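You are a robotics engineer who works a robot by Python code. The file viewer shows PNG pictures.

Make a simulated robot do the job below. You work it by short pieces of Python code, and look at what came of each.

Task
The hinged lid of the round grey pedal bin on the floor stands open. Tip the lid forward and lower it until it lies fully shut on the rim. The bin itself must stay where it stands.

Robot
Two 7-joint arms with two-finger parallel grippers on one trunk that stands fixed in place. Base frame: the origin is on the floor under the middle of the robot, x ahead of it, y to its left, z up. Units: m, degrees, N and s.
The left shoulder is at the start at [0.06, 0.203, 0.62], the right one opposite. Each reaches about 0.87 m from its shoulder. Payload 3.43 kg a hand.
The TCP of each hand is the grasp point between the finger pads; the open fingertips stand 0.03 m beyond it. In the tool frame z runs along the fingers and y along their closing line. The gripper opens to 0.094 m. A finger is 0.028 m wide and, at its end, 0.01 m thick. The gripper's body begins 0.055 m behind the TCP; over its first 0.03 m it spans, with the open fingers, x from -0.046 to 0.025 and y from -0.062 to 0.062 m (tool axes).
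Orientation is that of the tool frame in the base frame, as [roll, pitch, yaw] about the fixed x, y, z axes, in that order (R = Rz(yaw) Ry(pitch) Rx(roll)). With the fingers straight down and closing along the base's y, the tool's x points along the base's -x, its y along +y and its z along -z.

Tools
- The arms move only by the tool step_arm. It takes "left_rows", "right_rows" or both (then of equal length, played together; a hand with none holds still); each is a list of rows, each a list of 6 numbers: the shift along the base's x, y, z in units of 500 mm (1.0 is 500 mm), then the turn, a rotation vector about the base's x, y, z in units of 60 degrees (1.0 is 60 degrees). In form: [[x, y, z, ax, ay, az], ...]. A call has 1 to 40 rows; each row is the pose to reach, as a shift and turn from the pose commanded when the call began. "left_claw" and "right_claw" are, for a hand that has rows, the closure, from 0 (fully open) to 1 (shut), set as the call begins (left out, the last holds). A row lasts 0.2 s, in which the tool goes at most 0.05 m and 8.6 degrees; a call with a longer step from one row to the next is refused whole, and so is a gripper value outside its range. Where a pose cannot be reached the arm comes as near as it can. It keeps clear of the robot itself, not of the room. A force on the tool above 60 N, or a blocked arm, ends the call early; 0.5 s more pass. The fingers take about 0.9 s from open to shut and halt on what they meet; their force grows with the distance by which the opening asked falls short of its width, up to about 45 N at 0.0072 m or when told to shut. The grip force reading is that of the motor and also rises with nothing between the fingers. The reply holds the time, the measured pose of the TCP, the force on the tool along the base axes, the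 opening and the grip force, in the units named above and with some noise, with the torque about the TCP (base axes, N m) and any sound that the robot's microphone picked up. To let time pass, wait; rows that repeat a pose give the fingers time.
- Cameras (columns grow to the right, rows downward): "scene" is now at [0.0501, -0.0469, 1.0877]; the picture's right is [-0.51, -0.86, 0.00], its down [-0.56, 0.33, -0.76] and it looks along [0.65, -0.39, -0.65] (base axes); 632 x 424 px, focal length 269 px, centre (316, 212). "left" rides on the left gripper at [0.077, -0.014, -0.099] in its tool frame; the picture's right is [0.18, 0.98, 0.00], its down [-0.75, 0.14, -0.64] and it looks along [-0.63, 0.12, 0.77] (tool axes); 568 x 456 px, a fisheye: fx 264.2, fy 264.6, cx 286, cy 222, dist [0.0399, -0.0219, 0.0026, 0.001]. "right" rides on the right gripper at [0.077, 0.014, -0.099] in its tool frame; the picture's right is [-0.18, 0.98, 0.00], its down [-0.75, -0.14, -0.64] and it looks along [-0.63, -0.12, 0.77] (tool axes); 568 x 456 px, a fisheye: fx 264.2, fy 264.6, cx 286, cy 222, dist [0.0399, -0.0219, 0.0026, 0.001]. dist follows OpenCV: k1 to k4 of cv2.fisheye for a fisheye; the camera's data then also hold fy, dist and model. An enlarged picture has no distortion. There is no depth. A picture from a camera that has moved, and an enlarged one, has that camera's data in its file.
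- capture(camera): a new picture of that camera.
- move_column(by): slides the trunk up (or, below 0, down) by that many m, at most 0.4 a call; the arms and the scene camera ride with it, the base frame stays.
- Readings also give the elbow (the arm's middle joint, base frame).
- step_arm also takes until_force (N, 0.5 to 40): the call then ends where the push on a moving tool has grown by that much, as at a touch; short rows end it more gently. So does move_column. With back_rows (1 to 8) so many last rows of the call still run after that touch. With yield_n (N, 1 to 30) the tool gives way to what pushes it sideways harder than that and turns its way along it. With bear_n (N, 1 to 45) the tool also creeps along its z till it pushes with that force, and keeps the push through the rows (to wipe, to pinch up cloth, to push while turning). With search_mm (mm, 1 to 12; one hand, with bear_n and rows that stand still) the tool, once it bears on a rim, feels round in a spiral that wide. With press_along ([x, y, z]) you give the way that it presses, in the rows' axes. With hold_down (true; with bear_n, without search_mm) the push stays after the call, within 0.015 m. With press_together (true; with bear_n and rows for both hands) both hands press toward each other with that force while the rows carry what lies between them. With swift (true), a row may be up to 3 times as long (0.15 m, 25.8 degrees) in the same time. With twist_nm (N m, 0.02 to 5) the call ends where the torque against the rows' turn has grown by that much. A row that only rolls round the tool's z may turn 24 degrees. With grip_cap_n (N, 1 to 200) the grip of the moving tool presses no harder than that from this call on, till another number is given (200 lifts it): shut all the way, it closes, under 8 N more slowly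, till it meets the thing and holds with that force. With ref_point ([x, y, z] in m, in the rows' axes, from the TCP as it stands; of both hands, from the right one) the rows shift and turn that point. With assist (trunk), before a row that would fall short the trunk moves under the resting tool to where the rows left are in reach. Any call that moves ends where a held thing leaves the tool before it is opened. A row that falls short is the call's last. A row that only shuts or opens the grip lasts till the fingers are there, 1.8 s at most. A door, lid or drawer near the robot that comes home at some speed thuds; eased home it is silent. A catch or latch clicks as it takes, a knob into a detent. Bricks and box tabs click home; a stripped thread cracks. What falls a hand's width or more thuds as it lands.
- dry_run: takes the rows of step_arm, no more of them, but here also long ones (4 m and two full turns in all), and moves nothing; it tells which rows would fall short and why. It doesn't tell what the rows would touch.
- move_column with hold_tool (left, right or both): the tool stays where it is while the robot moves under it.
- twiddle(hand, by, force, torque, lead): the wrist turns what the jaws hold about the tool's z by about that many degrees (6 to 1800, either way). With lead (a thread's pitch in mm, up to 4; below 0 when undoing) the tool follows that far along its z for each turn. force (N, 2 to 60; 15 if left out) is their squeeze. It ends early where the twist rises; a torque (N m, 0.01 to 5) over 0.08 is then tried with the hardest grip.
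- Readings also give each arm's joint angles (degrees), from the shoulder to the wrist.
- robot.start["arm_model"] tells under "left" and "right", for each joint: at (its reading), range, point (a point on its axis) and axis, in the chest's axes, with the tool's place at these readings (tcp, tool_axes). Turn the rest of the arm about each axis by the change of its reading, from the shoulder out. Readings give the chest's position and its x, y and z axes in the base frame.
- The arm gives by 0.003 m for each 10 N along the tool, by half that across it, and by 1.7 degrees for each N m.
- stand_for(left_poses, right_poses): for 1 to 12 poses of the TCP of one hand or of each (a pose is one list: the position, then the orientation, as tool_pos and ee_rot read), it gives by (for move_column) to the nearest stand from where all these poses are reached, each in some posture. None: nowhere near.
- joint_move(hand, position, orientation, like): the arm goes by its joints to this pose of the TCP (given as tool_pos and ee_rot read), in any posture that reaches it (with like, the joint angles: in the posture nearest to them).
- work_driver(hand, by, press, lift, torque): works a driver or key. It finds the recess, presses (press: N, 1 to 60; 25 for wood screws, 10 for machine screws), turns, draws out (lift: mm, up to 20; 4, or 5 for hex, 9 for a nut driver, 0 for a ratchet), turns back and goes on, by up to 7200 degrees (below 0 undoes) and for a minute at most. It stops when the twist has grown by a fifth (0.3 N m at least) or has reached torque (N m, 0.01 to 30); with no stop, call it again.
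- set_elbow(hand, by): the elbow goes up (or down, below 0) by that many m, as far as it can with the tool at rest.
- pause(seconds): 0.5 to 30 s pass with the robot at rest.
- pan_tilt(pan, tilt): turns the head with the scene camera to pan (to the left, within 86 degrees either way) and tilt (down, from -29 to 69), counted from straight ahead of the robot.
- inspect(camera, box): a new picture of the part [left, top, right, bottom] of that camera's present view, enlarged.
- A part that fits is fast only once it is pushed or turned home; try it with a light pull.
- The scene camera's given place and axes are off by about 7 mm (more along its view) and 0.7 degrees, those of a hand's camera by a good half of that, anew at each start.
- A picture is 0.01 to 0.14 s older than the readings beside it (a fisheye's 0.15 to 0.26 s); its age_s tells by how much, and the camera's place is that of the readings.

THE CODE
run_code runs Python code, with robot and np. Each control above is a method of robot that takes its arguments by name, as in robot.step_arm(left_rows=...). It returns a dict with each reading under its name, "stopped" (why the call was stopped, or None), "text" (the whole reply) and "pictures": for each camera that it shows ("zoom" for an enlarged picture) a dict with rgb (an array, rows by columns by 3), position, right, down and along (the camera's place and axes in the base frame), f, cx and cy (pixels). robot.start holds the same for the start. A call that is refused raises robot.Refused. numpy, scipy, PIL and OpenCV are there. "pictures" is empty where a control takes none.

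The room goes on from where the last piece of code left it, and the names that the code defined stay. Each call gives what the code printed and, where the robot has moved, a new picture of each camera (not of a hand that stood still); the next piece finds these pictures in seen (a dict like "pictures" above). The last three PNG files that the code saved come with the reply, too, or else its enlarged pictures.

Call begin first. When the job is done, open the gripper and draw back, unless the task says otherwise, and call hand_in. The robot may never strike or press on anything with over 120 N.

Request:
begin()

```text
The code runs in /workdir/runs/start0.
time_s: 0.0
left_tool_pos: [0.366, 0.1119, 0.863]
left_ee_rot: [-180.0, -0.2, 180.0]
left_ft_force: [0.1, -0.2, 0.0]
left_moment: [0.01, 0.02, -0.01]
left_gripper_width: 0.0941
left_grasp_force: 0.1
left_joint angles: [-34.6, 6.1, 4.2, 80.6, -16.6, 105.5, 36.1]
left_elbow: [0.1157, 0.2789, 0.9519]
right_tool_pos: [0.4099, -0.1898, 0.8462]
right_ee_rot: [180.0, -0.2, -180.0]
right_ft_force: [-0.9, 0.2, 0.5]
right_moment: [-0.01, 0.0, 0.01]
right_gripper_width: 0.0939
right_grasp_force: 0.0
right_joint angles: [-16.5, 5.7, 9.2, 79.5, -19.4, 103.2, 22.6]
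right_elbow: [0.1225, -0.2949, 0.9491]
trunk travel left (down, up): [-0.175, 0.075]
chest position: [0.0025, -0.0, 0.6199]
chest axes: [[1.0, 0.0, -0.0017], [0.0, 1.0, 0.0002], [0.0017, -0.0002, 1.0]]
head pan, tilt: [-30.8, 40.2]
at 0 s; pictures: scene, right, left
```

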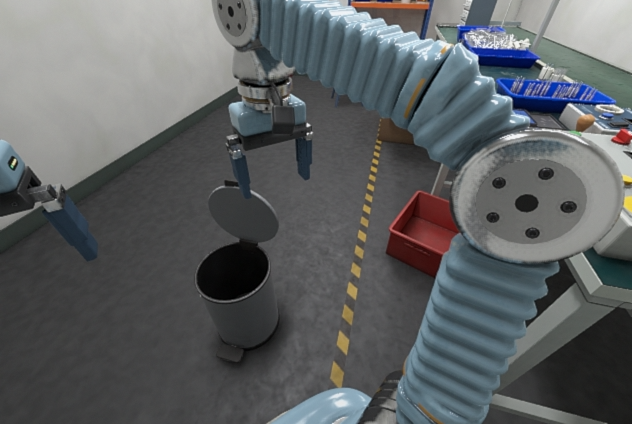

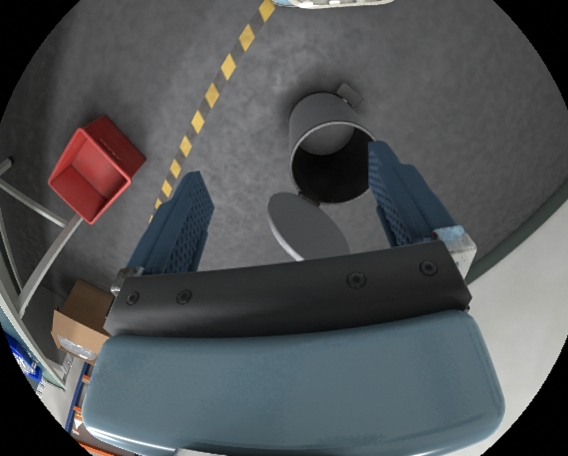

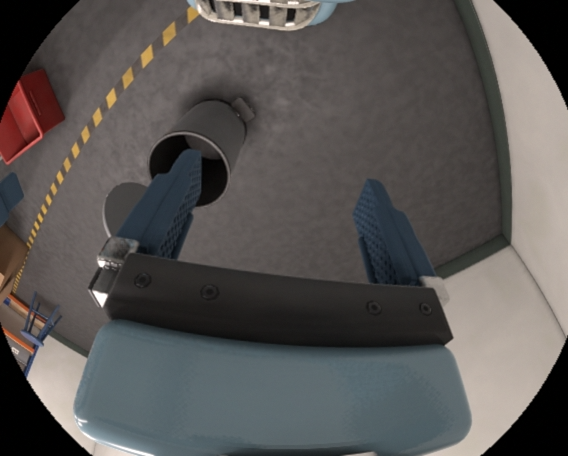

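```python
import numpy as np, cv2
from PIL import Image
print(robot.start.keys())
for k,p in robot.start['pictures'].items():
    print(k,{a:b for a,b in p.items() if a!='rgb'})
z1=robot.inspect(camera='scene',box=[150,160,330,380])
z2=robot.inspect(camera='right',box=[240,70,400,280])
z3=robot.inspect(camera='left',box=[90,80,270,260])
for z in (z1,z2,z3):
    print(z['text']); print({a:b for a,b in z['pictures']['zoom'].items() if a!='rgb'}, z['pictures']['zoom']['rgb'].shape)
```

```text
dict_keys(['stopped', 'text', 'time_s', 'left_tool_pos', 'left_ee_rot', 'left_ft_force', 'left_moment', 'left_gripper_width', 'left_grasp_force', 'left_joint angles', 'left_elbow', 'right_tool_pos', 'right_ee_rot', 'right_ft_force', 'right_moment', 'right_gripper_width', 'right_grasp_force', 'right_joint angles', 'right_elbow', 'trunk travel left (down, up)', 'chest position', 'chest axes', 'head pan, tilt', 'pictures', 'arm_model'])
scene {'position': array([ 0.0501, -0.0469,  1.0877]), 'right': array([-5.122e-01, -8.589e-01,  7.000e-04]), 'down': array([-0.5558,  0.3308, -0.7627]), 'along': array([ 0.6548, -0.391 , -0.6468]), 'f': 268.7, 'cx': 316.0, 'cy': 212.0, 'age_s': 0.041}
right {'position': array([ 0.3326, -0.1757,  0.9442]), 'right': array([0.1831, 0.9831, 0.0012]), 'down': array([ 0.7548, -0.1414,  0.6405]), 'along': array([ 0.6298, -0.1164, -0.768 ]), 'f': 264.2, 'cx': 286.0, 'cy': 222.0, 'fy': 264.6, 'dist': array([ 0.0399, -0.0219,  0.0026,  0.001 ]), 'model': 'fisheye', 'age_s': 0.158}
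left {'position': array([0.2894, 0.0971, 0.9628]), 'right': array([-0.1846,  0.9828,  0.0026]), 'down': array([0.7548, 0.1401, 0.6408]), 'along': array([ 0.6294,  0.1202, -0.7678]), 'f': 264.2, 'cx': 286.0, 'cy': 222.0, 'fy': 264.6, 'dist': array([ 0.0399, -0.0219,  0.0026,  0.001 ]), 'model': 'fisheye', 'age_s': 0.205}
1.93 times; it has an f, cx and cy of its own
{'position': array([ 0.0501, -0.0469,  1.0877]), 'right': array([-5.122e-01, -8.589e-01,  7.000e-04]), 'down': array([-0.5558,  0.3308, -0.7627]), 'along': array([ 0.6548, -0.391 , -0.6468]), 'f': 517.9, 'cx': 462.5, 'cy': 100.2, 'age_s': 0.041} (424, 632, 3)
2.34 times; it has an f, cx and cy of its own
{'position': array([ 0.3326, -0.1757,  0.9442]), 'right': array([0.1831, 0.9831, 0.0012]), 'down': array([ 0.7548, -0.1414,  0.6405]), 'along': array([ 0.6298, -0.1164, -0.768 ]), 'f': 617.3, 'cx': 185.6, 'cy': 422.3, 'age_s': 0.158} (568, 568, 3)
2.25 times; it has an f, cx and cy of its own
{'position': array([0.2894, 0.0971, 0.9628]), 'right': array([-0.1846,  0.9828,  0.0026]), 'down': array([0.7548, 0.1401, 0.6408]), 'along': array([ 0.6294,  0.1202, -0.7678]), 'f': 594.5, 'cx': 604.0, 'cy': 450.4, 'age_s': 0.205} (568, 568, 3)
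at 0 s; pictures: 002_zoom.png, 003_zoom.png, 004_zoom.png
```

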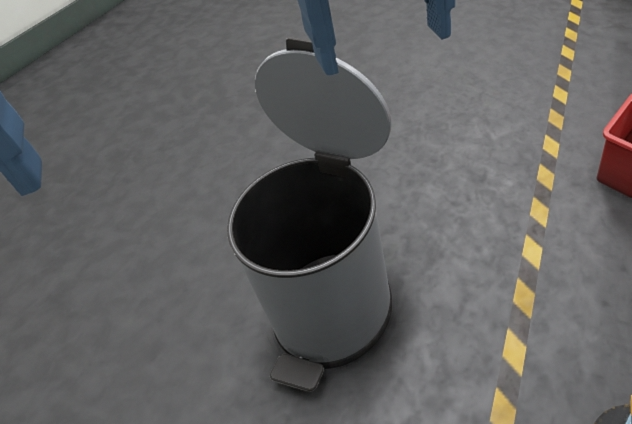

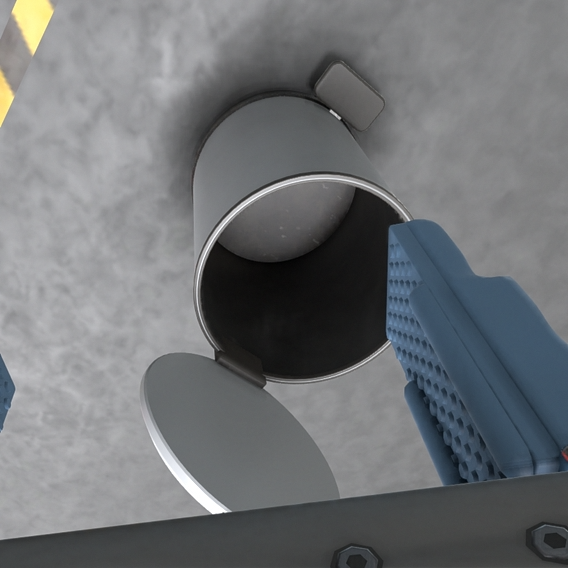

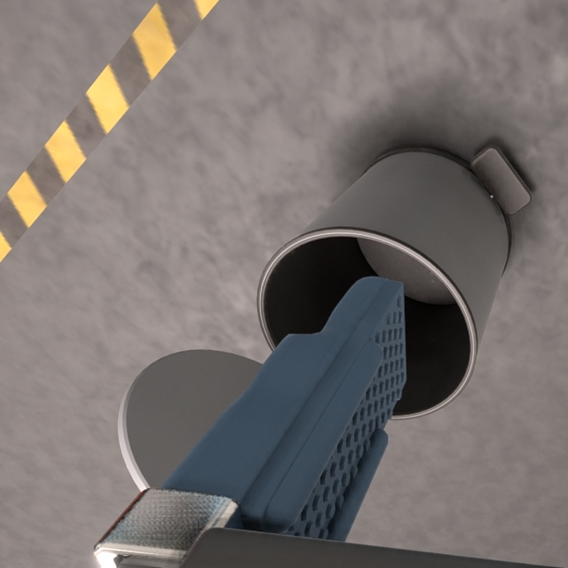

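```python
S,Rr,L=[z['pictures']['zoom'] for z in (z1,z2,z3)]
def ray(p,u,v):
    if p.get('model')=='fisheye':
        K=np.array([[p['f'],0,p['cx']],[0,p['fy'],p['cy']],[0,0,1]])
        x,y=cv2.fisheye.undistortPoints(np.array([[[u,v]]],float),K,np.array(p['dist']))[0,0]
    else:
        x,y=(u-p['cx'])/p['f'],(v-p['cy'])/p['f']
    d=p['along']+x*p['right']+y*p['down']
    return p['position'],d/np.linalg.norm(d)
def proj(p,P):
    P=np.atleast_2d(P)-p['position']
    c=np.stack([P@p['right'],P@p['down'],P@p['along']],1)
    if p.get('model')=='fisheye':
        r=np.hypot(c[:,0],c[:,1]);th=np.arctan2(r,c[:,2]);k=p['dist']
        td=th*(1+k[0]*th**2+k[1]*th**4+k[2]*th**6+k[3]*th**8)
        return np.stack([p['cx']+p['f']*td*c[:,0]/r,p['cy']+p['fy']*td*c[:,1]/r],1)
    return np.stack([p['cx']+p['f']*c[:,0]/c[:,2],p['cy']+p['f']*c[:,1]/c[:,2]],1)
def tri(*obs):
    A=np.zeros((3,3));b=np.zeros(3);rs=[]
    for p,u,v in obs:
        o,d=ray(p,u,v);M=np.eye(3)-np.outer(d,d);A+=M;b+=M@o;rs.append((o,M))
    X=np.linalg.solve(A,b)
    return X,[float(np.linalg.norm(M@(X-o))) for o,M in rs]
def onz(p,u,v,z):
    o,d=ray(p,u,v);return o+d*(z-o[2])/d[2]
print('pedal',tri((S,297,373),(Rr,350,95),(L,501,180)))
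print('hinge',tri((S,333,159),(Rr,241,368)))
rimS=[(230,230),(240,199),(262,176),(290,162),(364,176),(375,200),(368,228),(345,253),(310,270),(275,274),(245,262)]
rimR=[(195,290),(203,250),(235,207),(275,184),(320,175),(365,184),(402,208),(385,347),(350,370),(300,381),(205,330)]
rimL=[(260,300),(270,266),(300,238),(340,230),(385,240),(430,265),(462,303),(476,350),(465,390),(430,413),(400,417),(268,340)]
from scipy.optimize import least_squares
def res(q):
    r=[]
    for p,pts in((S,rimS),(Rr,rimR),(L,rimL)):
        for u,v in pts:
            X=onz(p,u,v,q[2]);r.append(np.hypot(X[0]-q[0],X[1]-q[1])-q[3])
    return r
s=least_squares(res,[.5,-.1,.3,.1]);print(s.x,np.round(s.fun,4))
z4=robot.inspect(camera='scene',box=[200,170,290,255])
```

```text
pedal (array([0.55465921, 0.00272488, 0.07534443]), [0.006551814473474204, 0.006301321573447296, 0.001385631770274168])
hinge (array([ 0.71943883, -0.18127307,  0.400518  ]), [0.0060171866912869095, 0.006017186691286831])
[ 0.65840393 -0.09985773  0.37127672  0.11802842] [ 0.0046  0.007   0.01    0.0109  0.001  -0.001  -0.0034 -0.0049 -0.0038
  0.0005  0.0027  0.006   0.0082  0.0081  0.0056  0.0028 -0.0017 -0.0044
 -0.0114 -0.01   -0.0081  0.0023 -0.0053 -0.0046 -0.0019 -0.001  -0.0022
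 -0.0009 -0.0005  0.0013  0.0036 -0.0003 -0.0045 -0.0047]
at 0 s; pictures: 005_zoom.png
```

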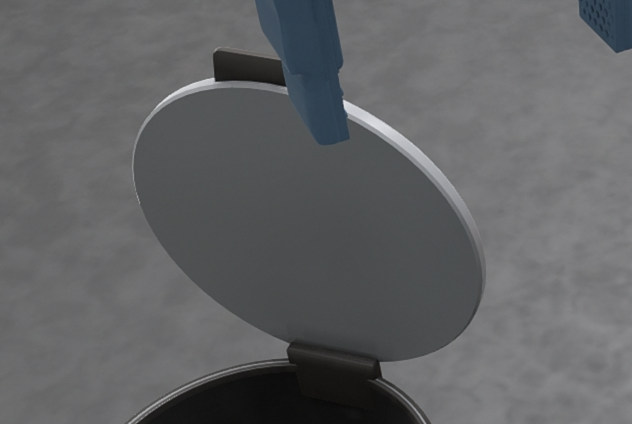

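```python
from scipy.spatial.transform import Rotation as Ro, Slerp
sc=robot.start['pictures']['scene']
for uv in[(0,252),(120,180),(235,102),(390,257),(445,280),(345,350),(380,130)]: print(uv,onz(sc,*uv,0).round(2))
last=dict(robot.start)
cmd={h:(np.array(last[h+'_tool_pos']),Ro.from_euler('xyz',last[h+'_ee_rot'],degrees=True)) for h in('left','right')}
def meas(r,h): return np.array(r[h+'_tool_pos']),Ro.from_euler('xyz',r[h+'_ee_rot'],degrees=True)
def rows_to(h,poses):
    p0,R0=cmd[h]
    return [list(map(float,np.r_[(p-p0)/0.5,(R*R0.inv()).as_rotvec(degrees=True)/60])) for p,R in poses]
def line(h,p,R,n=None,ds=0.03,da=6):
    p0,R0=cmd[h];p=np.array(p,float);rv=(R*R0.inv()).as_rotvec()
    if n is None: n=int(max(1,np.ceil(np.linalg.norm(p-p0)/ds),np.ceil(np.degrees(np.linalg.norm(rv))/da)))
    return [(p0+(p-p0)*t,Ro.from_rotvec(rv*t)*R0) for t in np.arange(1,n+1)/n]
def show(r,hs=('left','right')):
    print('t',r['time_s'],'stopped',r['stopped'])
    for h in hs: print(h,r[h+'_tool_pos'],r[h+'_ee_rot'],'F',r[h+'_ft_force'],'M',r[h+'_moment'],'w',r[h+'_gripper_width'],r[h+'_grasp_force'],'q',r[h+'_joint angles'],'elb',r[h+'_elbow'])
def play(poses,**kw):
    global last
    r=robot.step_arm(**{h+'_rows':rows_to(h,ps) for h,ps in poses.items()},**kw)
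    for h,ps in poses.items():
        m=meas(r,h)
        cmd[h]=ps[-1] if (r['stopped'] is None and np.linalg.norm(m[0]-ps[-1][0])<0.006) else m
    last=r;return r
def Rdown(yaw,tilt):
    return Ro.from_euler('z',yaw,degrees=True)*Ro.from_euler('y',-tilt,degrees=True)*Ro.from_euler('xyz',[180,0,180],degrees=True)
pr=line('right',[0.52,-0.30,0.80],Rdown(15,25),n=12)
pl=line('left',[0.52,0.12,0.76],Rdown(-40,25),n=12)
print(robot.dry_run(left_rows=rows_to('left',pl),right_rows=rows_to('right',pr))['text'])
```

```text
(0, 252) [1.73 0.91 0.  ]
(120, 180) [2.19 0.34 0.  ]
(235, 102) [ 3.42 -0.92  0.  ]
(390, 257) [ 0.64 -0.85  0.  ]
(445, 280) [ 0.4  -0.98  0.  ]
(345, 350) [ 0.38 -0.38  0.  ]
(380, 130) [ 1.9  -1.88  0.  ]
every row is in reach
at 0 s; pictures: scene
```

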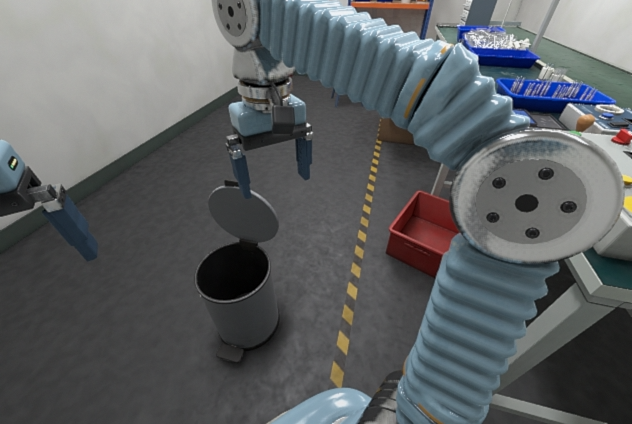

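```python
r=play({'left':pl,'right':pr});show(r)
r=robot.pan_tilt(pan=-10,tilt=43);print(r['text'])
```

```text
t 3.7 stopped None
left [0.5183, 0.12, 0.7629] [180.0, 25.0, 139.9] F [-1.0, -0.6, -0.2] M [-0.04, 0.01, 0.01] w 0.0941 0.1 q [-19.1, 10.2, 0.5, 91.9, -10.5, 61.4, -20.1] elb [0.1504, 0.2857, 0.9402]
right [0.5183, -0.3002, 0.8014] [180.0, 25.2, -165.3] F [0.2, 0.0, 0.1] M [-0.02, 0.01, -0.02] w 0.0939 0.0 q [-2.4, 3.3, -0.3, 84.9, -13.9, 67.7, -14.5] elb [0.116, -0.3175, 0.9418]
time_s: 4.9
left_tool_pos: [0.5184, 0.12, 0.7628]
left_ee_rot: [180.0, 25.0, 139.9]
left_ft_force: [-0.6, -0.1, -0.6]
left_moment: [-0.02, -0.02, 0.01]
left_gripper_width: 0.0941
left_grasp_force: 0.0
left_joint angles: [-19.1, 10.2, 0.5, 91.8, -10.5, 61.4, -20.1]
left_elbow: [0.1504, 0.2857, 0.9402]
right_tool_pos: [0.5183, -0.3002, 0.8013]
right_ee_rot: [180.0, 25.2, -165.3]
right_ft_force: [0.3, -0.8, 0.0]
right_moment: [-0.03, -0.01, 0.03]
right_gripper_width: 0.0939
right_grasp_force: 0.1
right_joint angles: [-2.4, 3.3, -0.3, 84.9, -13.9, 67.7, -14.5]
right_elbow: [0.116, -0.3175, 0.9418]
trunk travel left (down, up): [-0.175, 0.075]
chest position: [0.0027, -0.0001, 0.6199]
chest axes: [[1.0, 0.0, -0.002], [0.0, 1.0, 0.0004], [0.002, -0.0004, 1.0]]
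head pan, tilt: [-10.1, 43.0]
at 5 s; pictures: scene, right, left
```

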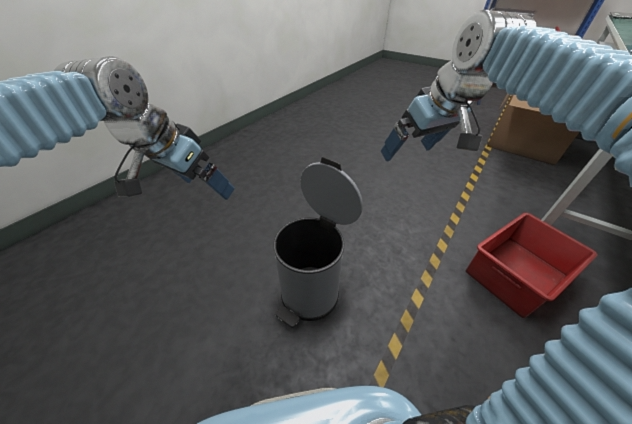

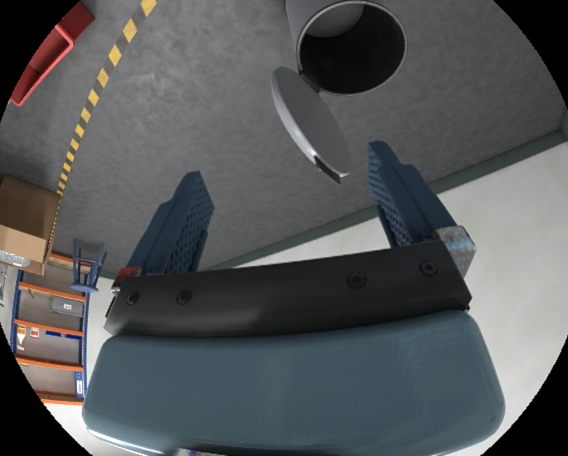

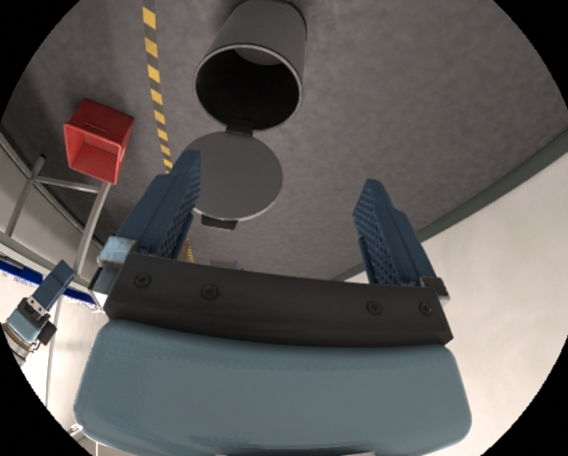

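```python
z1=robot.inspect(camera='scene',box=[260,150,380,280])
z2=robot.inspect(camera='right',box=[250,0,420,200])
z3=robot.inspect(camera='left',box=[160,35,320,240])
S2,R2,L2=[z['pictures']['zoom'] for z in (z1,z2,z3)]
```

```text
at 5 s; pictures: 011_zoom.png, 012_zoom.png, 013_zoom.png
```

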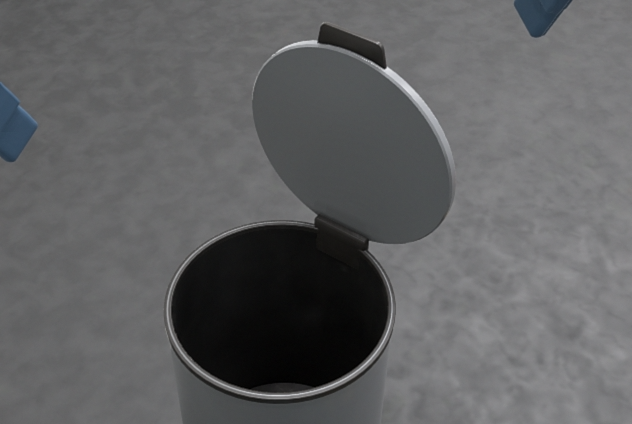

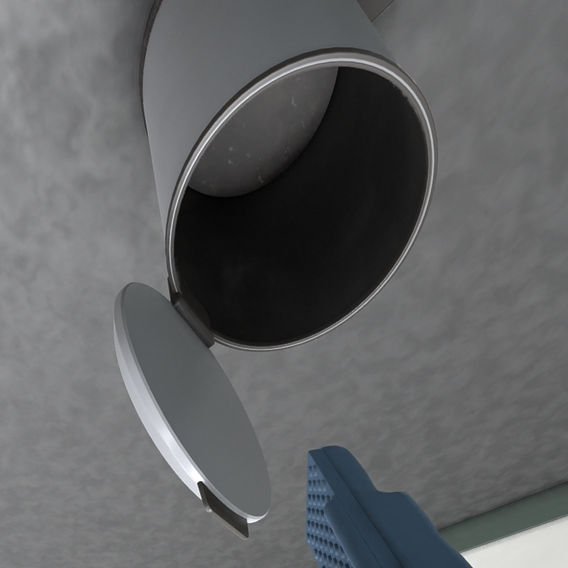

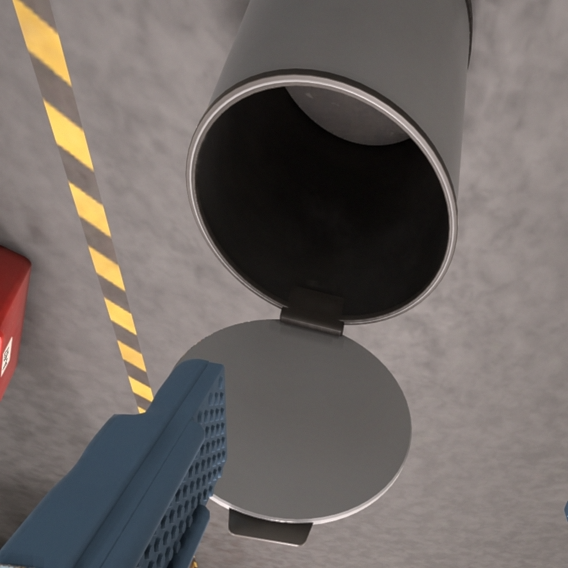

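```python
print('tabL',tri((S2,322,24),(R2,247,537),(L2,304,545)))
print('tabR',tri((S2,383,44),(R2,199,485),(L2,230,533)))
print('tabL rl',tri((R2,247,537),(L2,304,545)))
print('tabR rl',tri((R2,199,485),(L2,230,533)))
print('tabbaseL',tri((S2,319,42),(R2,247,520),(L2,313,523)))
print('hL',tri((S2,316,219),(R2,212,344),(L2,343,329)))
print('hR',tri((S2,368,243),(R2,173,298),(L2,281,315)))
rimS2=[(167,312),(176,277),(203,248),(240,229),(280,223),(385,280),(393,312),(383,347),(355,378),(320,393),(280,398),(235,391),(195,368),(174,340)]
rimR2=[(170,240),(182,185),(210,130),(250,90),(295,65),(340,57),(390,68),(422,105),(434,160),(423,222),(390,280),(345,320),(295,343),(255,349)]
rimL2=[(191,170),(205,125),(240,93),(295,78),(350,90),(400,120),(435,165),(453,220),(443,270),(410,303),(370,319),(250,284),(215,248),(196,205)]
def fitrim(sets):
    def res(q):
        r=[]
        for p,pts in sets:
            for u,v in pts:
                X=onz(p,u,v,q[2]);r.append(np.hypot(X[0]-q[0],X[1]-q[1])-q[3])
        return r
    s=least_squares(res,[.65,-.1,.37,.11]);return s.x.round(4),np.std(s.fun).round(4)
print(fitrim([(S2,rimS2),(R2,rimR2),(L2,rimL2)]))
print(fitrim([(R2,rimR2),(L2,rimL2)]))
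print(fitrim([(R2,rimR2),(L2,rimL2),(Rr,rimR),(L,rimL)]))
print(fitrim([(Rr,rimR),(L,rimL)]))
print(fitrim([(R2,rimR2),(Rr,rimR)]))
print(fitrim([(L2,rimL2),(L,rimL)]))
```

```text
tabL (array([ 0.7798291 , -0.16543326,  0.62025187]), [0.008935274411179075, 0.006298668020031924, 0.0027237066495637567])
tabR (array([ 0.73239666, -0.2166878 ,  0.61481232]), [0.015128551977347408, 0.01815675061152145, 0.0030508669057346988])
tabL rl (array([ 0.77728919, -0.16667701,  0.61672697]), [0.0018405541956572876, 0.001840554195657439])
tabR rl (array([ 0.72894438, -0.21887491,  0.60817654]), [0.010556486938869902, 0.010556486938869916])
tabbaseL (array([ 0.78218397, -0.16184713,  0.5986426 ]), [0.00865557179568048, 0.005098937287788215, 0.0035585111618372566])
hL (array([ 0.77590654, -0.1617795 ,  0.36320062]), [0.0069589077534064365, 0.004209312996007316, 0.003115435615462801])
hR (array([ 0.72938194, -0.21280959,  0.36084794]), [0.006722310168781788, 0.005441438296604643, 0.0017361321142317278])
(array([ 0.6696, -0.1036,  0.3521,  0.1198]), np.float64(0.0043))
(array([ 0.6679, -0.1055,  0.3497,  0.1187]), np.float64(0.0018))
(array([ 0.6681, -0.105 ,  0.3491,  0.1194]), np.float64(0.0025))
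(array([ 0.6684, -0.1043,  0.3481,  0.1203]), np.float64(0.0029))
(array([ 0.6672, -0.1042,  0.3467,  0.1205]), np.float64(0.0014))
(array([ 0.6669, -0.1021,  0.3552,  0.1175]), np.float64(0.0018))
at 5 s; pictures: none, as the robot has not moved
```

```python
z1=robot.inspect(camera='right',box=[295,135,365,200])
z2=robot.inspect(camera='left',box=[185,185,260,245])
z3=robot.inspect(camera='right',box=[265,50,340,120])
R3,L3,R4=[z['pictures']['zoom'] for z in (z1,z2,z3)]
```

```text
at 5 s; pictures: 014_zoom.png, 015_zoom.png, 016_zoom.png
```

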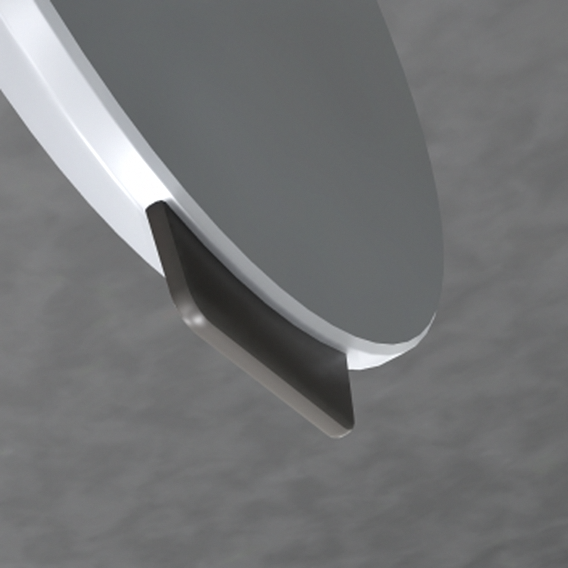

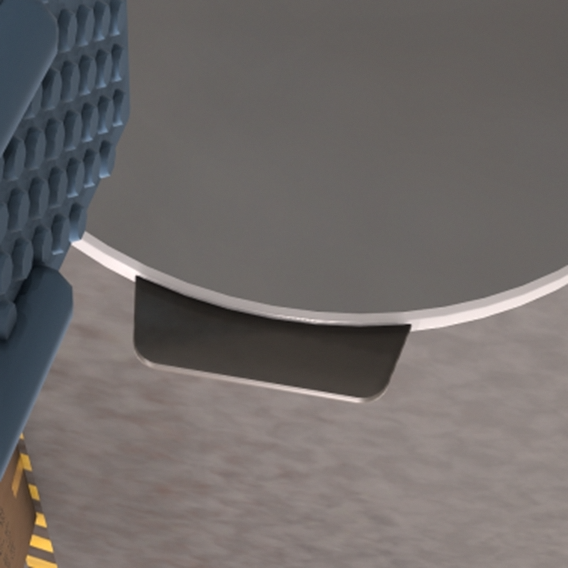

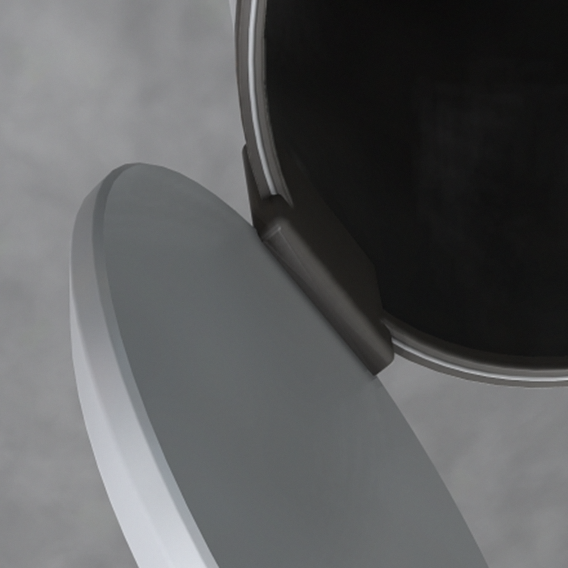

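```python
tbR=tri((R3,165,202),(L3,136,277));tbL=tri((R3,347,353),(L3,410,326))
ttR=tri((R3,199,313),(L3,137,358));ttL=tri((R3,355,429),(L3,380,399))
for a in(tbR,tbL,ttR,ttL):print(a)
print('hinge R',tri((R4,264,237),(L2,280,319)),'L',tri((R4,377,374),(L2,342,335)))
# lid underside disc
lidR=[(R2,121,305),(R2,134,283),(R2,160,292),(R2,240,403),(R2,262,455),(R2,270,495),(R2,256,516),(R2,205,477),(R2,165,415),(R2,135,355)]
lidL=[(L2,411,425),(L2,398,385),(L2,365,349),(L2,240,323),(L2,200,342),(L2,400,468),(L2,365,502),(L2,320,517),(L2,270,517),(L2,225,502)]
def res(q):
    c=q[:3];n=np.array([np.cos(q[3])*np.cos(q[4]),np.sin(q[3])*np.cos(q[4]),np.sin(q[4])]);r=[]
    t=np.linspace(0,2*np.pi,2000);a=np.cross(n,[0,0,1]);a/=np.linalg.norm(a);b=np.cross(n,a)
    P=c+q[5]*(np.outer(np.cos(t),a)+np.outer(np.sin(t),b))
    for p,u,v in lidR+lidL: r.append(np.min(np.linalg.norm(proj(p,P)-[u,v],axis=1)))
    return r
s=least_squares(res,[.755,-.19,.485,np.radians(135),0,.12],diff_step=1e-3,x_scale=[.01,.01,.01,.1,.1,.01]);print(s.x[:3],np.degrees(s.x[3:5]),s.x[5],np.round(s.fun,1))
```

```text
(array([ 0.72572508, -0.21615684,  0.59474749]), [0.0011384990957640291, 0.0011384990957638297])
(array([ 0.77946185, -0.16229974,  0.59455167]), [0.001329709461635641, 0.001329709461635677])
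(array([ 0.72933074, -0.21166208,  0.61925017]), [0.0006700995225007395, 0.0006700995225008704])
(array([ 0.77592548, -0.16546333,  0.61805617]), [0.0016025088279376313, 0.001602508827937468])
hinge R (array([ 0.72967939, -0.21415431,  0.36308045]), [0.0001842778726325394, 0.00018427787263269708]) L (array([ 0.778041  , -0.16686023,  0.36265027]), [0.000921158806624033, 0.0009211588066240585])
[ 0.75176422 -0.18973154  0.47710802] [134.95828825  -2.39746575] 0.12238812632000003 [2.  0.6 2.6 0.2 0.3 1.1 1.6 0.4 1.4 0.2 1.  0.3 0.8 0.9 2.5 0.6 0.5 0.1
 0.5 0.5]
at 5 s; pictures: none, as the robot has not moved
```

```python
for j in robot.start['arm_model']['right']['joints'] if 'joints' in robot.start['arm_model']['right'] else [robot.start['arm_model']['right']]: print(j)
A=np.array([1,1,0])/2**.5;F=np.array([-1,1,0])/2**.5;Z=np.array([0,0,1.])
H=np.array([0.754,-0.191,0.355])
def lidframe(th):
    t=np.radians(th);return F*np.cos(t)+Z*np.sin(t), -F*np.sin(t)+Z*np.cos(t)
def gpose(th,phi,r,a,n=0.0,sx=-1):
    u,nn=lidframe(th);p=np.radians(phi)
    z=A*np.sin(p)-u*np.cos(p);x=sx*(u*np.sin(p)+A*np.cos(p));y=np.cross(z,x)
    return H+u*r+A*a+nn*n,Ro.from_matrix(np.c_[x,y,z])
def pl_(P): return list(map(float,np.r_[P[0],P[1].as_euler('xyz',degrees=True)]))
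for sx in(-1,1):
  for phi in(0,30,45,60,75,90):
    ps=[gpose(th,phi,0.275,-0.02,sx=sx) for th in(90,75,60,45,30,15,0)]
    print(sx,phi,robot.stand_for(right_poses=[pl_(p) for p in ps])['text'])
```

```text
{'at': [-16.54, 5.68, 9.19, 79.47, -19.43, 103.16, 22.65], 'range': [[-129.0, 129.0], [-84.0, 118.0], [-147.0, 147.0], [2.0, 147.0], [-164.0, 164.0], [-115.0, 115.0], [-172.0, 172.0]], 'point': [[0.0592, -0.1472, -0.1509], [0.0589, -0.2027, 0.0012], [0.0685, -0.2351, 0.0985], [0.1236, -0.2946, 0.3275], [0.2121, -0.2708, 0.3843], [0.4055, -0.19, 0.4338], [0.4057, -0.19, 0.3638]], 'axis': [[0.0016, 0.3427, -0.9395], [-0.2852, 0.9006, 0.328], [0.0932, -0.3146, 0.9447], [-0.4338, 0.8411, 0.3229], [0.8981, 0.375, 0.2297], [-0.3851, 0.9229, -0.0009], [0.0023, 0.0, -1.0]], 'slides': [False, False, False, False, False, False, False], 'tcp': [0.406, -0.19, 0.2288], 'tool_axes': [[-1.0, -0.0001, -0.0023], [-0.0001, 1.0, 0.0], [0.0023, 0.0, -1.0]]}
-1 0 by: None
-1 30 by: None
-1 45 by: 0.0
-1 60 by: 0.0
-1 75 by: 0.0
solution.py:74: UserWarning: Gimbal lock detected. Setting third angle to zero since it is not possible to uniquely determine all angles.
-1 90 by: 0.0
1 0 by: None
1 30 by: None
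1 45 by: 0.0
1 60 by: 0.0
1 75 by: 0.0
1 90 by: 0.0
at 5 s; pictures: scene
```

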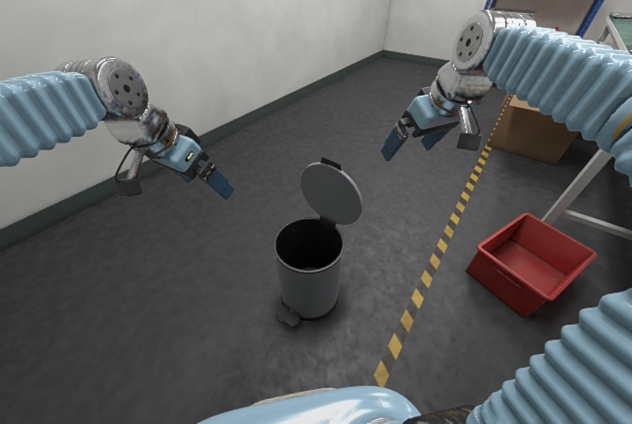

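```python
import warnings;warnings.filterwarnings('ignore')
for phi in(50,60,70,80):
    pre=gpose(90,phi,0.33,-0.08)
    ps=line('right',*pre,n=8)+[gpose(th,phi,0.275,-0.02) for th in np.linspace(90,-2,16)]
    print(phi,robot.dry_run(right_rows=rows_to('right',ps))['text'])
r=robot.pan_tilt(pan=-70,tilt=45)
S5=robot.capture(camera='scene')['pictures']['scene']
print({a:b for a,b in S5.items() if a!='rgb'})
```

```text
50 every row is in reach
60 every row is in reach
70 every row is in reach
80 every row is in reach
{'position': array([ 0.0019, -0.0822,  1.0803]), 'right': array([-0.94  , -0.3413,  0.0018]), 'down': array([-0.2429,  0.6653, -0.706 ]), 'along': array([ 0.2398, -0.664 , -0.7083]), 'f': 268.7, 'cx': 316.0, 'cy': 212.0, 'age_s': 0.053}
at 7 s; pictures: scene
```

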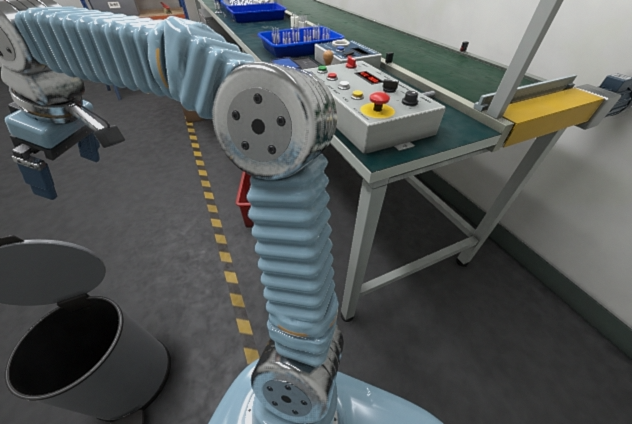

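```python
foot=onz(S5,347,319,0);print('foot',foot)
for z in(0.7,0.72,0.75,0.78,0.8):print(z,onz(S5,371,174,z).round(3),onz(S5,335,135,z).round(3),onz(S5,205,10,z).round(3))
am=robot.start['arm_model']['right']
def fk(q,dz=0):
    R=np.eye(3);t=np.zeros(3);pts=[]
    for qi,at,p,ax in zip(q,am['at'],am['point'],am['axis']):
        p=np.array(p);ax=np.array(ax);ax=ax/np.linalg.norm(ax)
        pts.append(R@p+t)
        Ri=Ro.from_rotvec(ax*np.radians(qi-at)).as_matrix()
        t=t+R@(p-Ri@p);R=R@Ri
    off=np.array([0.0025,0,0.62+dz])
    return R@np.array(am['tcp'])+t+off,R@np.array(am['tool_axes']).T,np.array(pts)+off
print(fk(last['right_joint angles'])[0])
lo,hi=np.array(am['range']).T
def ik(P,q0,dz=0):
    def res(q):
        p,R,_=fk(q,dz);return np.r_[(p-P[0])*100,Ro.from_matrix(R@P[1].as_matrix().T).as_rotvec()*30,(q-q0)*0.003]
    return least_squares(res,q0,bounds=(lo,hi)).x
for phi in (60,75):
    q=np.array(last['right_joint angles'],float)
    for P in line('right',*gpose(90,phi,0.33,-0.08),n=4)+[gpose(th,phi,0.275,-0.02) for th in np.linspace(90,0,7)]:
        q=ik(P,q);p,R,pts=fk(q);print(q.round(0),'tcp',p.round(2),'elb',pts[3].round(2),'wr',pts[5].round(2))
    print()
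```

```text
foot [ 0.03971349 -0.56100765  0.        ]
0.7 [ 0.053 -0.6    0.7  ] [ 0.185 -0.743  0.7  ] [ 1.731 -2.265  0.7  ]
0.72 [ 0.05  -0.573  0.72 ] [ 0.175 -0.708  0.72 ] [ 1.64 -2.15  0.72]
0.75 [ 0.046 -0.532  0.75 ] [ 0.161 -0.656  0.75 ] [ 1.504 -1.978  0.75 ]
0.78 [ 0.042 -0.491  0.78 ] [ 0.146 -0.604  0.78 ] [ 1.367 -1.805  0.78 ]
0.8 [ 0.04  -0.464  0.8  ] [ 0.137 -0.569  0.8  ] [ 1.276 -1.691  0.8  ]
[ 0.51770278 -0.30018882  0.80508597]
[  2.   8.   0.  87.  -3.  55. -28.] tcp [ 0.56 -0.29  0.77] elb [ 0.14 -0.32  0.94] wr [ 0.46 -0.33  0.94]
[  9.  13.   4.  87.  10.  46. -46.] tcp [ 0.61 -0.27  0.74] elb [ 0.17 -0.33  0.92] wr [ 0.49 -0.35  0.89]
[ 18.  21.  12.  84.  23.  41. -65.] tcp [ 0.65 -0.26  0.71] elb [ 0.21 -0.35  0.89] wr [ 0.53 -0.36  0.84]
[ 25.  32.  21.  77.  31.  41. -81.] tcp [ 0.7  -0.25  0.69] elb [ 0.26 -0.37  0.85] wr [ 0.57 -0.37  0.79]
[ 20.  42.  20.  72.  30.  35. -81.] tcp [ 0.74 -0.21  0.63] elb [ 0.31 -0.35  0.81] wr [ 0.61 -0.33  0.73]
[ 27.  36.  35.  96.  26.   9. -93.] tcp [ 0.69 -0.15  0.62] elb [ 0.27 -0.37  0.84] wr [ 0.55 -0.26  0.72]
[ 30.  36.  43. 113.  15. -17. -95.] tcp [ 0.64 -0.11  0.59] elb [ 0.27 -0.38  0.84] wr [ 0.48 -0.2   0.68]
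[  24.   42.   39.  125.    8.  -43. -101.] tcp [ 0.6  -0.07  0.55] elb [ 0.3  -0.36  0.82] wr [ 0.43 -0.14  0.62]
[  17.   54.   32.  130.    1.  -67. -110.] tcp [ 0.57 -0.04  0.49] elb [ 0.35 -0.33  0.77] wr [ 0.38 -0.1   0.54]
[  10.   69.   22.  126.   -9.  -87. -119.] tcp [ 0.55 -0.02  0.43] elb [ 0.39 -0.28  0.69] wr [ 0.36 -0.07  0.45]
[   6.   83.   12.  115.  -17.  -98. -126.] tcp [ 0.55 -0.01  0.36] elb [ 0.41 -0.23  0.62] wr [ 0.35 -0.06  0.35]

[  3.   6.  -0.  90.   1.  51. -31.] tcp [ 0.56 -0.29  0.77] elb [ 0.13 -0.32  0.94] wr [ 0.45 -0.34  0.93]
[ 13.  11.   5.  92.  22.  39. -57.] tcp [ 0.61 -0.27  0.74] elb [ 0.16 -0.33  0.92] wr [ 0.48 -0.36  0.87]
[ 26.  21.  17.  90.  44.  35. -86.] tcp [ 0.65 -0.26  0.71] elb [ 0.2  -0.36  0.89] wr [ 0.51 -0.38  0.81]
[  34.   34.   28.   83.   56.   38. -108.] tcp [ 0.7  -0.25  0.69] elb [ 0.25 -0.39  0.83] wr [ 0.56 -0.39  0.74]
[  29.   45.   29.   78.   56.   32. -112.] tcp [ 0.74 -0.21  0.63] elb [ 0.3  -0.38  0.79] wr [ 0.6  -0.35  0.68]
[  47.   51.   61.   98.   46.    4. -131.] tcp [ 0.69 -0.15  0.62] elb [ 0.27 -0.44  0.75] wr [ 0.54 -0.29  0.67]
[  53.   64.   74.  113.   25.  -18. -135.] tcp [ 0.64 -0.11  0.59] elb [ 0.28 -0.47  0.68] wr [ 0.48 -0.23  0.64]
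[  53.   73.   71.  124.    7.  -35. -141.] tcp [ 0.6  -0.07  0.55] elb [ 0.29 -0.46  0.62] wr [ 0.44 -0.18  0.59]
[  51.   82.   63.  128.  -11.  -46. -148.] tcp [ 0.57 -0.04  0.49] elb [ 0.3  -0.44  0.57] wr [ 0.4  -0.14  0.52]
[  50.   91.   52.  125.  -31.  -52. -155.] tcp [ 0.55 -0.02  0.43] elb [ 0.3  -0.42  0.51] wr [ 0.38 -0.12  0.44]
[  49.   98.   42.  115.  -49.  -55. -158.] tcp [ 0.55 -0.01  0.36] elb [ 0.3  -0.4   0.47] wr [ 0.37 -0.11  0.36]
at 7 s; pictures: none, as the robot has not moved
```

```python
robot.pan_tilt(pan=-12,tilt=40)
PHI=70
pre=gpose(90,PHI,0.33,-0.09)
r=play({'right':line('right',*pre,ds=0.02,da=4)},right_claw=0.6);show(r,['right'])
print(pre[0])
```

```text
t 11.6 stopped None
right [0.6885, -0.2562, 0.6851] [179.3, 70.2, -135.8] F [-0.3, -0.2, -0.1] M [0.03, -0.01, 0.01] w 0.038 0.0 q [27.7, 30.4, 18.9, 83.2, 54.3, 40.8, -102.8] elb [0.2446, -0.3764, 0.8535]
[ 0.69036039 -0.25463961  0.685     ]
at 12 s; pictures: scene, right
```

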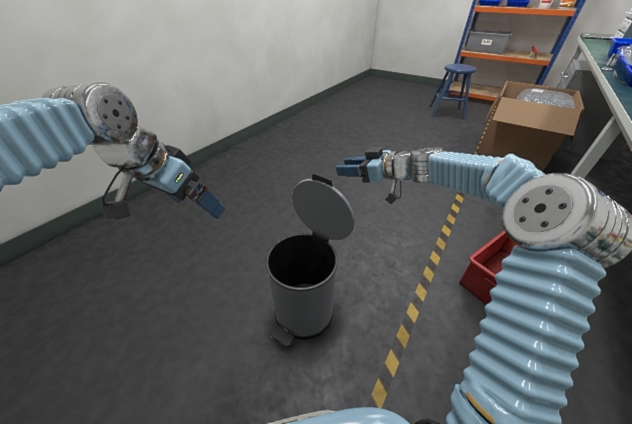

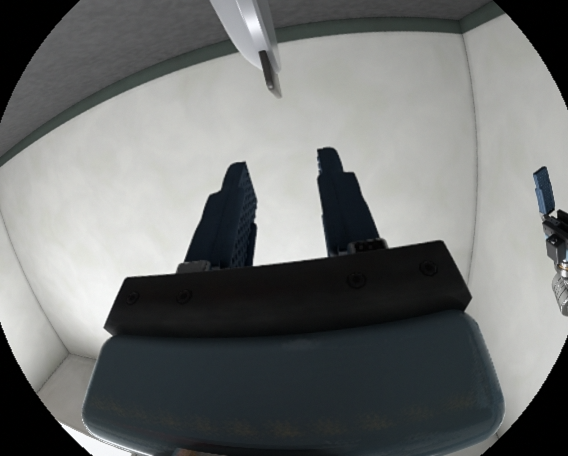

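```python
z1=robot.inspect(camera='right',box=[200,10,370,190])
z2=robot.inspect(camera='left',box=[100,160,280,290])
z3=robot.inspect(camera='scene',box=[285,135,425,225])
R6,L6,S6=[z['pictures']['zoom'] for z in (z1,z2,z3)]
def lidpts(th):
    u,n=lidframe(th);t=np.linspace(0,2*np.pi,90)
    disc=H+u*0.122+0.1225*(np.outer(np.cos(t),u)+np.outer(np.sin(t),A))-0.003*n
    tab=np.array([H+u*r+A*a-0.003*n for r,a in[(0.24,-0.038),(0.265,-0.038),(0.265,0.038),(0.24,0.038)]])
    return disc,tab
def overlay(p,th,name,r=None):
    im=np.ascontiguousarray(p['rgb']).copy();disc,tab=lidpts(th)
    for P,c in((disc,(0,255,0)),(tab,(255,255,0))):
        for x,y in proj(p,P):
            if abs(x)<5000 and abs(y)<5000: cv2.circle(im,(int(round(x)),int(round(y))),2,c,-1)
    if r is not None:
        tp,tR=meas(r,'right');w=r['right_gripper_width']/2
        P=tp+tR.apply([[sx*0.014,sy*w,z] for sx in(-1,1) for sy in(-1,1) for z in(0,0.03)])
        for x,y in proj(p,P): cv2.circle(im,(int(round(x)),int(round(y))),2,(255,0,0),-1)
    Image.fromarray(im).save(name)
overlay(R6,90,'a.png',last);overlay(L6,90,'b.png',last);overlay(S6,90,'c.png',last)
```

```text
at 12 s; pictures: a.png, b.png, c.png
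```

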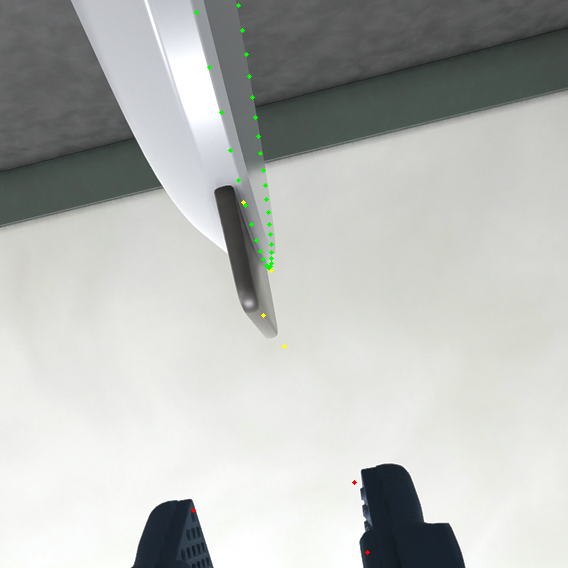

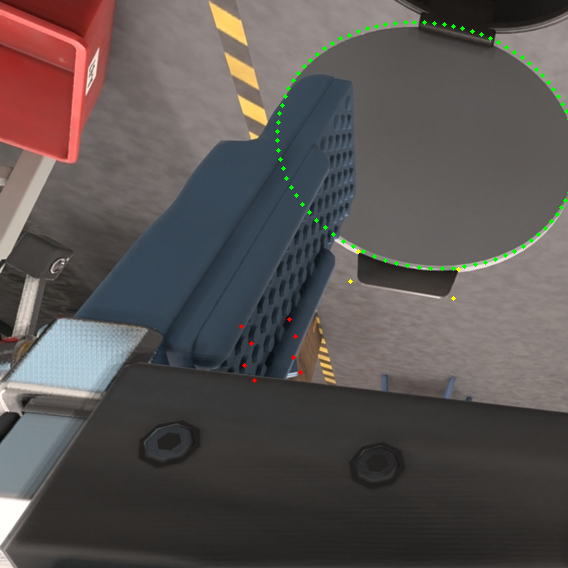

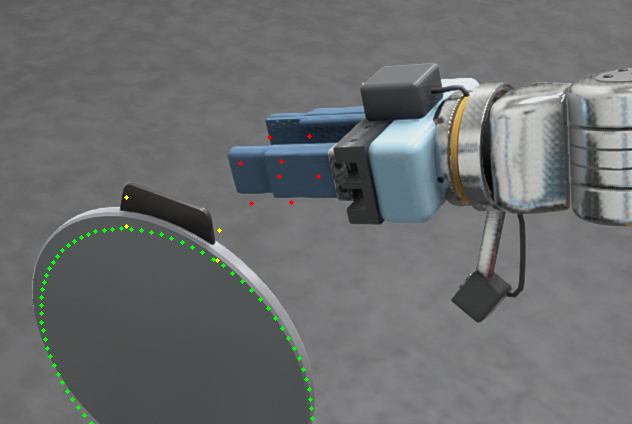

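```python
PHI=75;RT=0.2708;AT=-0.0154
r=play({'right':line('right',*gpose(90,PHI,RT+0.028,AT),n=10),'left':line('left',[0.52,0.12,0.76],Rdown(-58,30),n=10)});show(r)
r=robot.pause(seconds=0.5)
z1=robot.inspect(camera='right',box=[220,60,360,200])
z2=robot.inspect(camera='left',box=[200,150,360,270])
z3=robot.inspect(camera='scene',box=[285,145,405,225])
```

```text
t 14.1 stopped None
left [0.5184, 0.12, 0.7626] [179.9, 30.0, 121.8] F [-0.7, -1.0, -0.6] M [0.0, 0.0, 0.02] w 0.0941 0.1 q [-12.5, 10.4, 2.7, 91.1, 1.3, 62.0, -46.3] elb [0.154, 0.2934, 0.9413]
right [0.7416, -0.2026, 0.6543] [-179.6, 75.1, -134.4] F [0.3, 0.3, 0.4] M [0.03, 0.03, 0.02] w 0.038 0.1 q [24.5, 41.9, 23.3, 76.2, 58.1, 34.6, -109.1] elb [0.2971, -0.3699, 0.8071]
at 15 s; pictures: scene, right, left, 045_zoom.png, 046_zoom.png, 047_zoom.png
```

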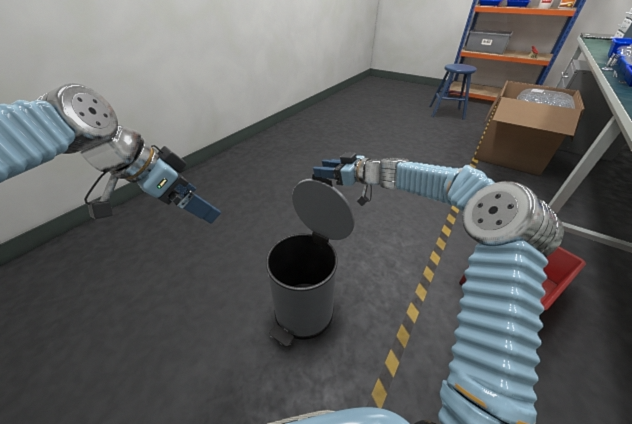

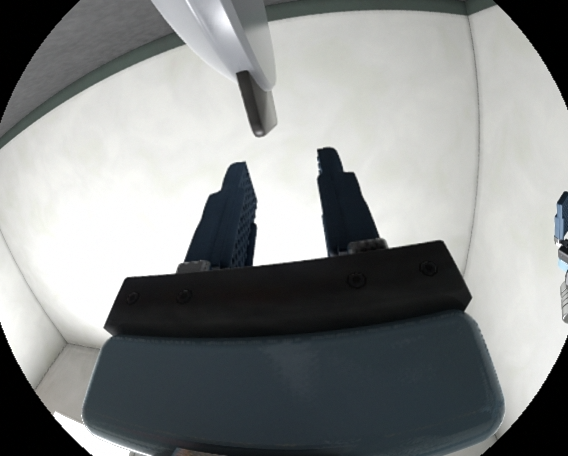

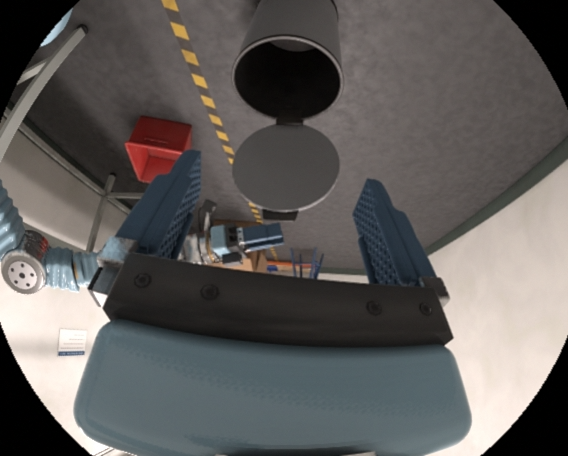

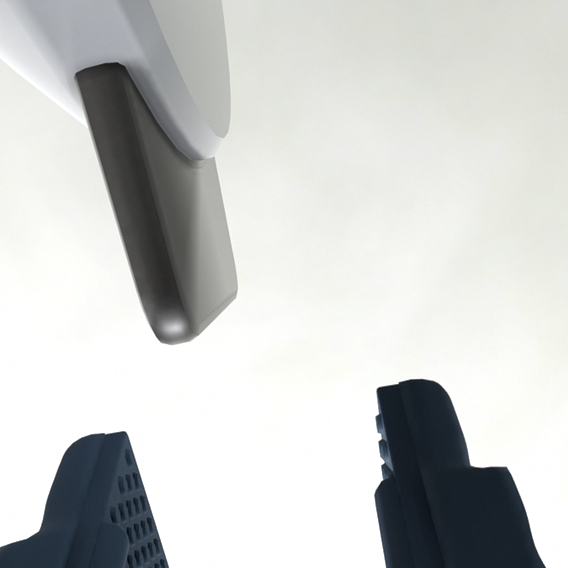

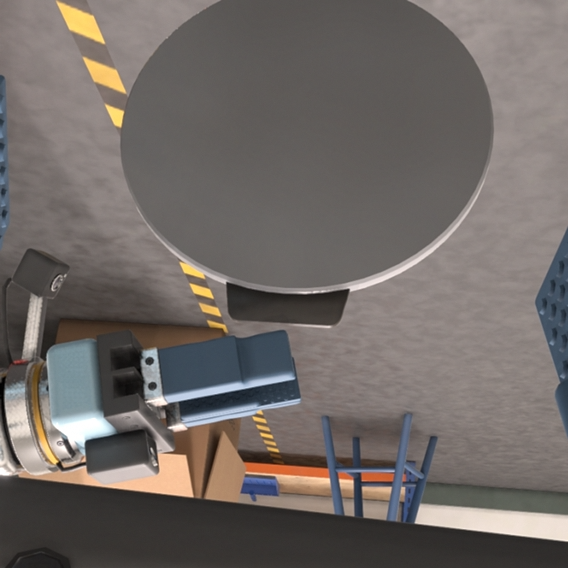

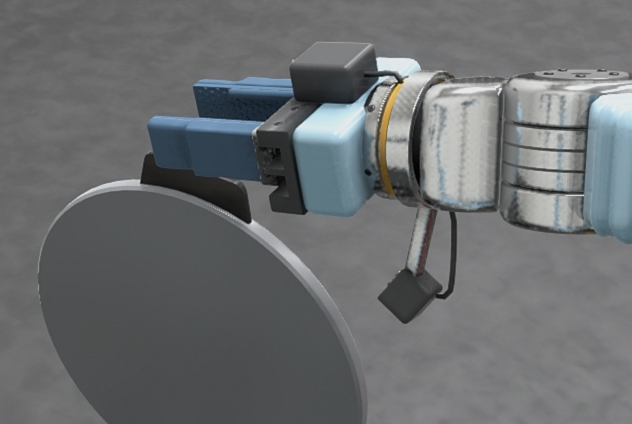

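```python
R7,L7,S7=[z['pictures']['zoom'] for z in (z1,z2,z3)]
def tolid(P,th=90):
    u,n=lidframe(th);d=P-H;return np.array([d@u,d@A,d@n]).round(4)
for a,b in[((250,311),(175,343)),((224,187),(99,67)),((277,334),(237,297))]:
    X,e=tri((R6,*a),(R7,*b));print(tolid(X),e)
print('tcp',tolid(np.array(r['right_tool_pos'])))
# finger-tip corners in right cam
tp,tR=meas(r,'right')
for uv,y in(((377,387),1),((126,432),-1)):
    o,d=ray(R7,*uv);o=tR.inv().apply(o-tp);d=tR.inv().apply(d);print('tip at x=.014',o+d*(0.014-o[0])/d[0],'at z=.03',o+d*(0.03-o[2])/d[2])
overlay(L7,90,'b.png',r)
```

```text
[ 0.2607 -0.0225  0.0024] [0.0008841826011602821, 0.000884182601160382]
[ 0.2345 -0.0342  0.0022] [0.0008911900031643983, 0.0008911900031643052]
[ 0.2604  0.0387 -0.0003] [0.0008531614183524485, 0.0008531614183524334]
tcp [ 0.2991 -0.0172 -0.0005]
tip at x=.014 [0.014      0.02035157 0.03724334] at z=.03 [0.01733366 0.02004525 0.03      ]
tip at x=.014 [ 0.014      -0.0209734   0.03697667] at z=.03 [ 0.01721723 -0.01914906  0.03      ]
at 15 s; pictures: b.png
```

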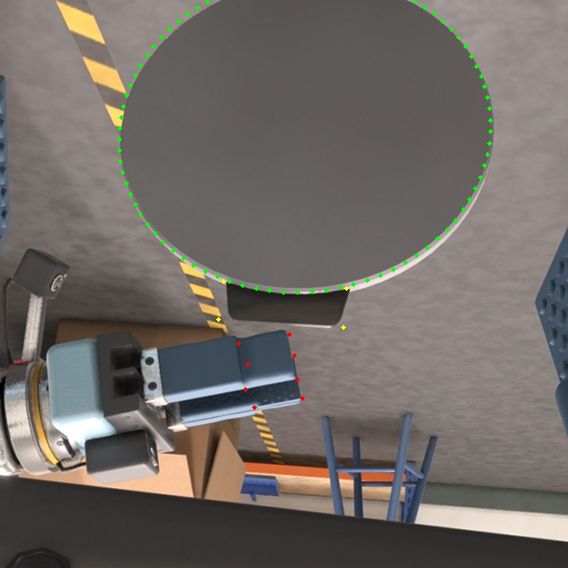

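```python
RT=0.2705;AT=-0.012;NT=0.002
r=play({'right':line('right',*gpose(90,PHI,RT,AT,NT),n=8)},until_force=3);show(r,['right'])
r=robot.pause(seconds=0.5);show(r,['right']);print(tolid(np.array(r['right_tool_pos'])))
z1=robot.inspect(camera='right',box=[220,100,360,240])
z2=robot.inspect(camera='left',box=[200,170,320,260])
z3=robot.inspect(camera='scene',box=[285,145,405,225])
```

```text
t 16.7 stopped None
right [0.7454, -0.2019, 0.625] [-179.5, 74.9, -134.5] F [-0.2, -0.6, -0.2] M [0.0, 0.01, -0.01] w 0.038 0.1 q [25.9, 45.1, 24.7, 76.1, 59.1, 33.5, -113.0] elb [0.3066, -0.3734, 0.7893]
t 17.2 stopped None
right [0.7453, -0.2019, 0.6251] [-179.6, 75.0, -134.4] F [-0.3, -0.6, -0.9] M [-0.02, -0.01, 0.04] w 0.038 0.0 q [26.0, 45.0, 24.7, 76.2, 59.2, 33.4, -113.0] elb [0.3053, -0.3752, 0.7892]
[ 0.2701 -0.0139  0.0016]
at 17 s; pictures: scene, right, 051_zoom.png, 052_zoom.png, 053_zoom.png
```

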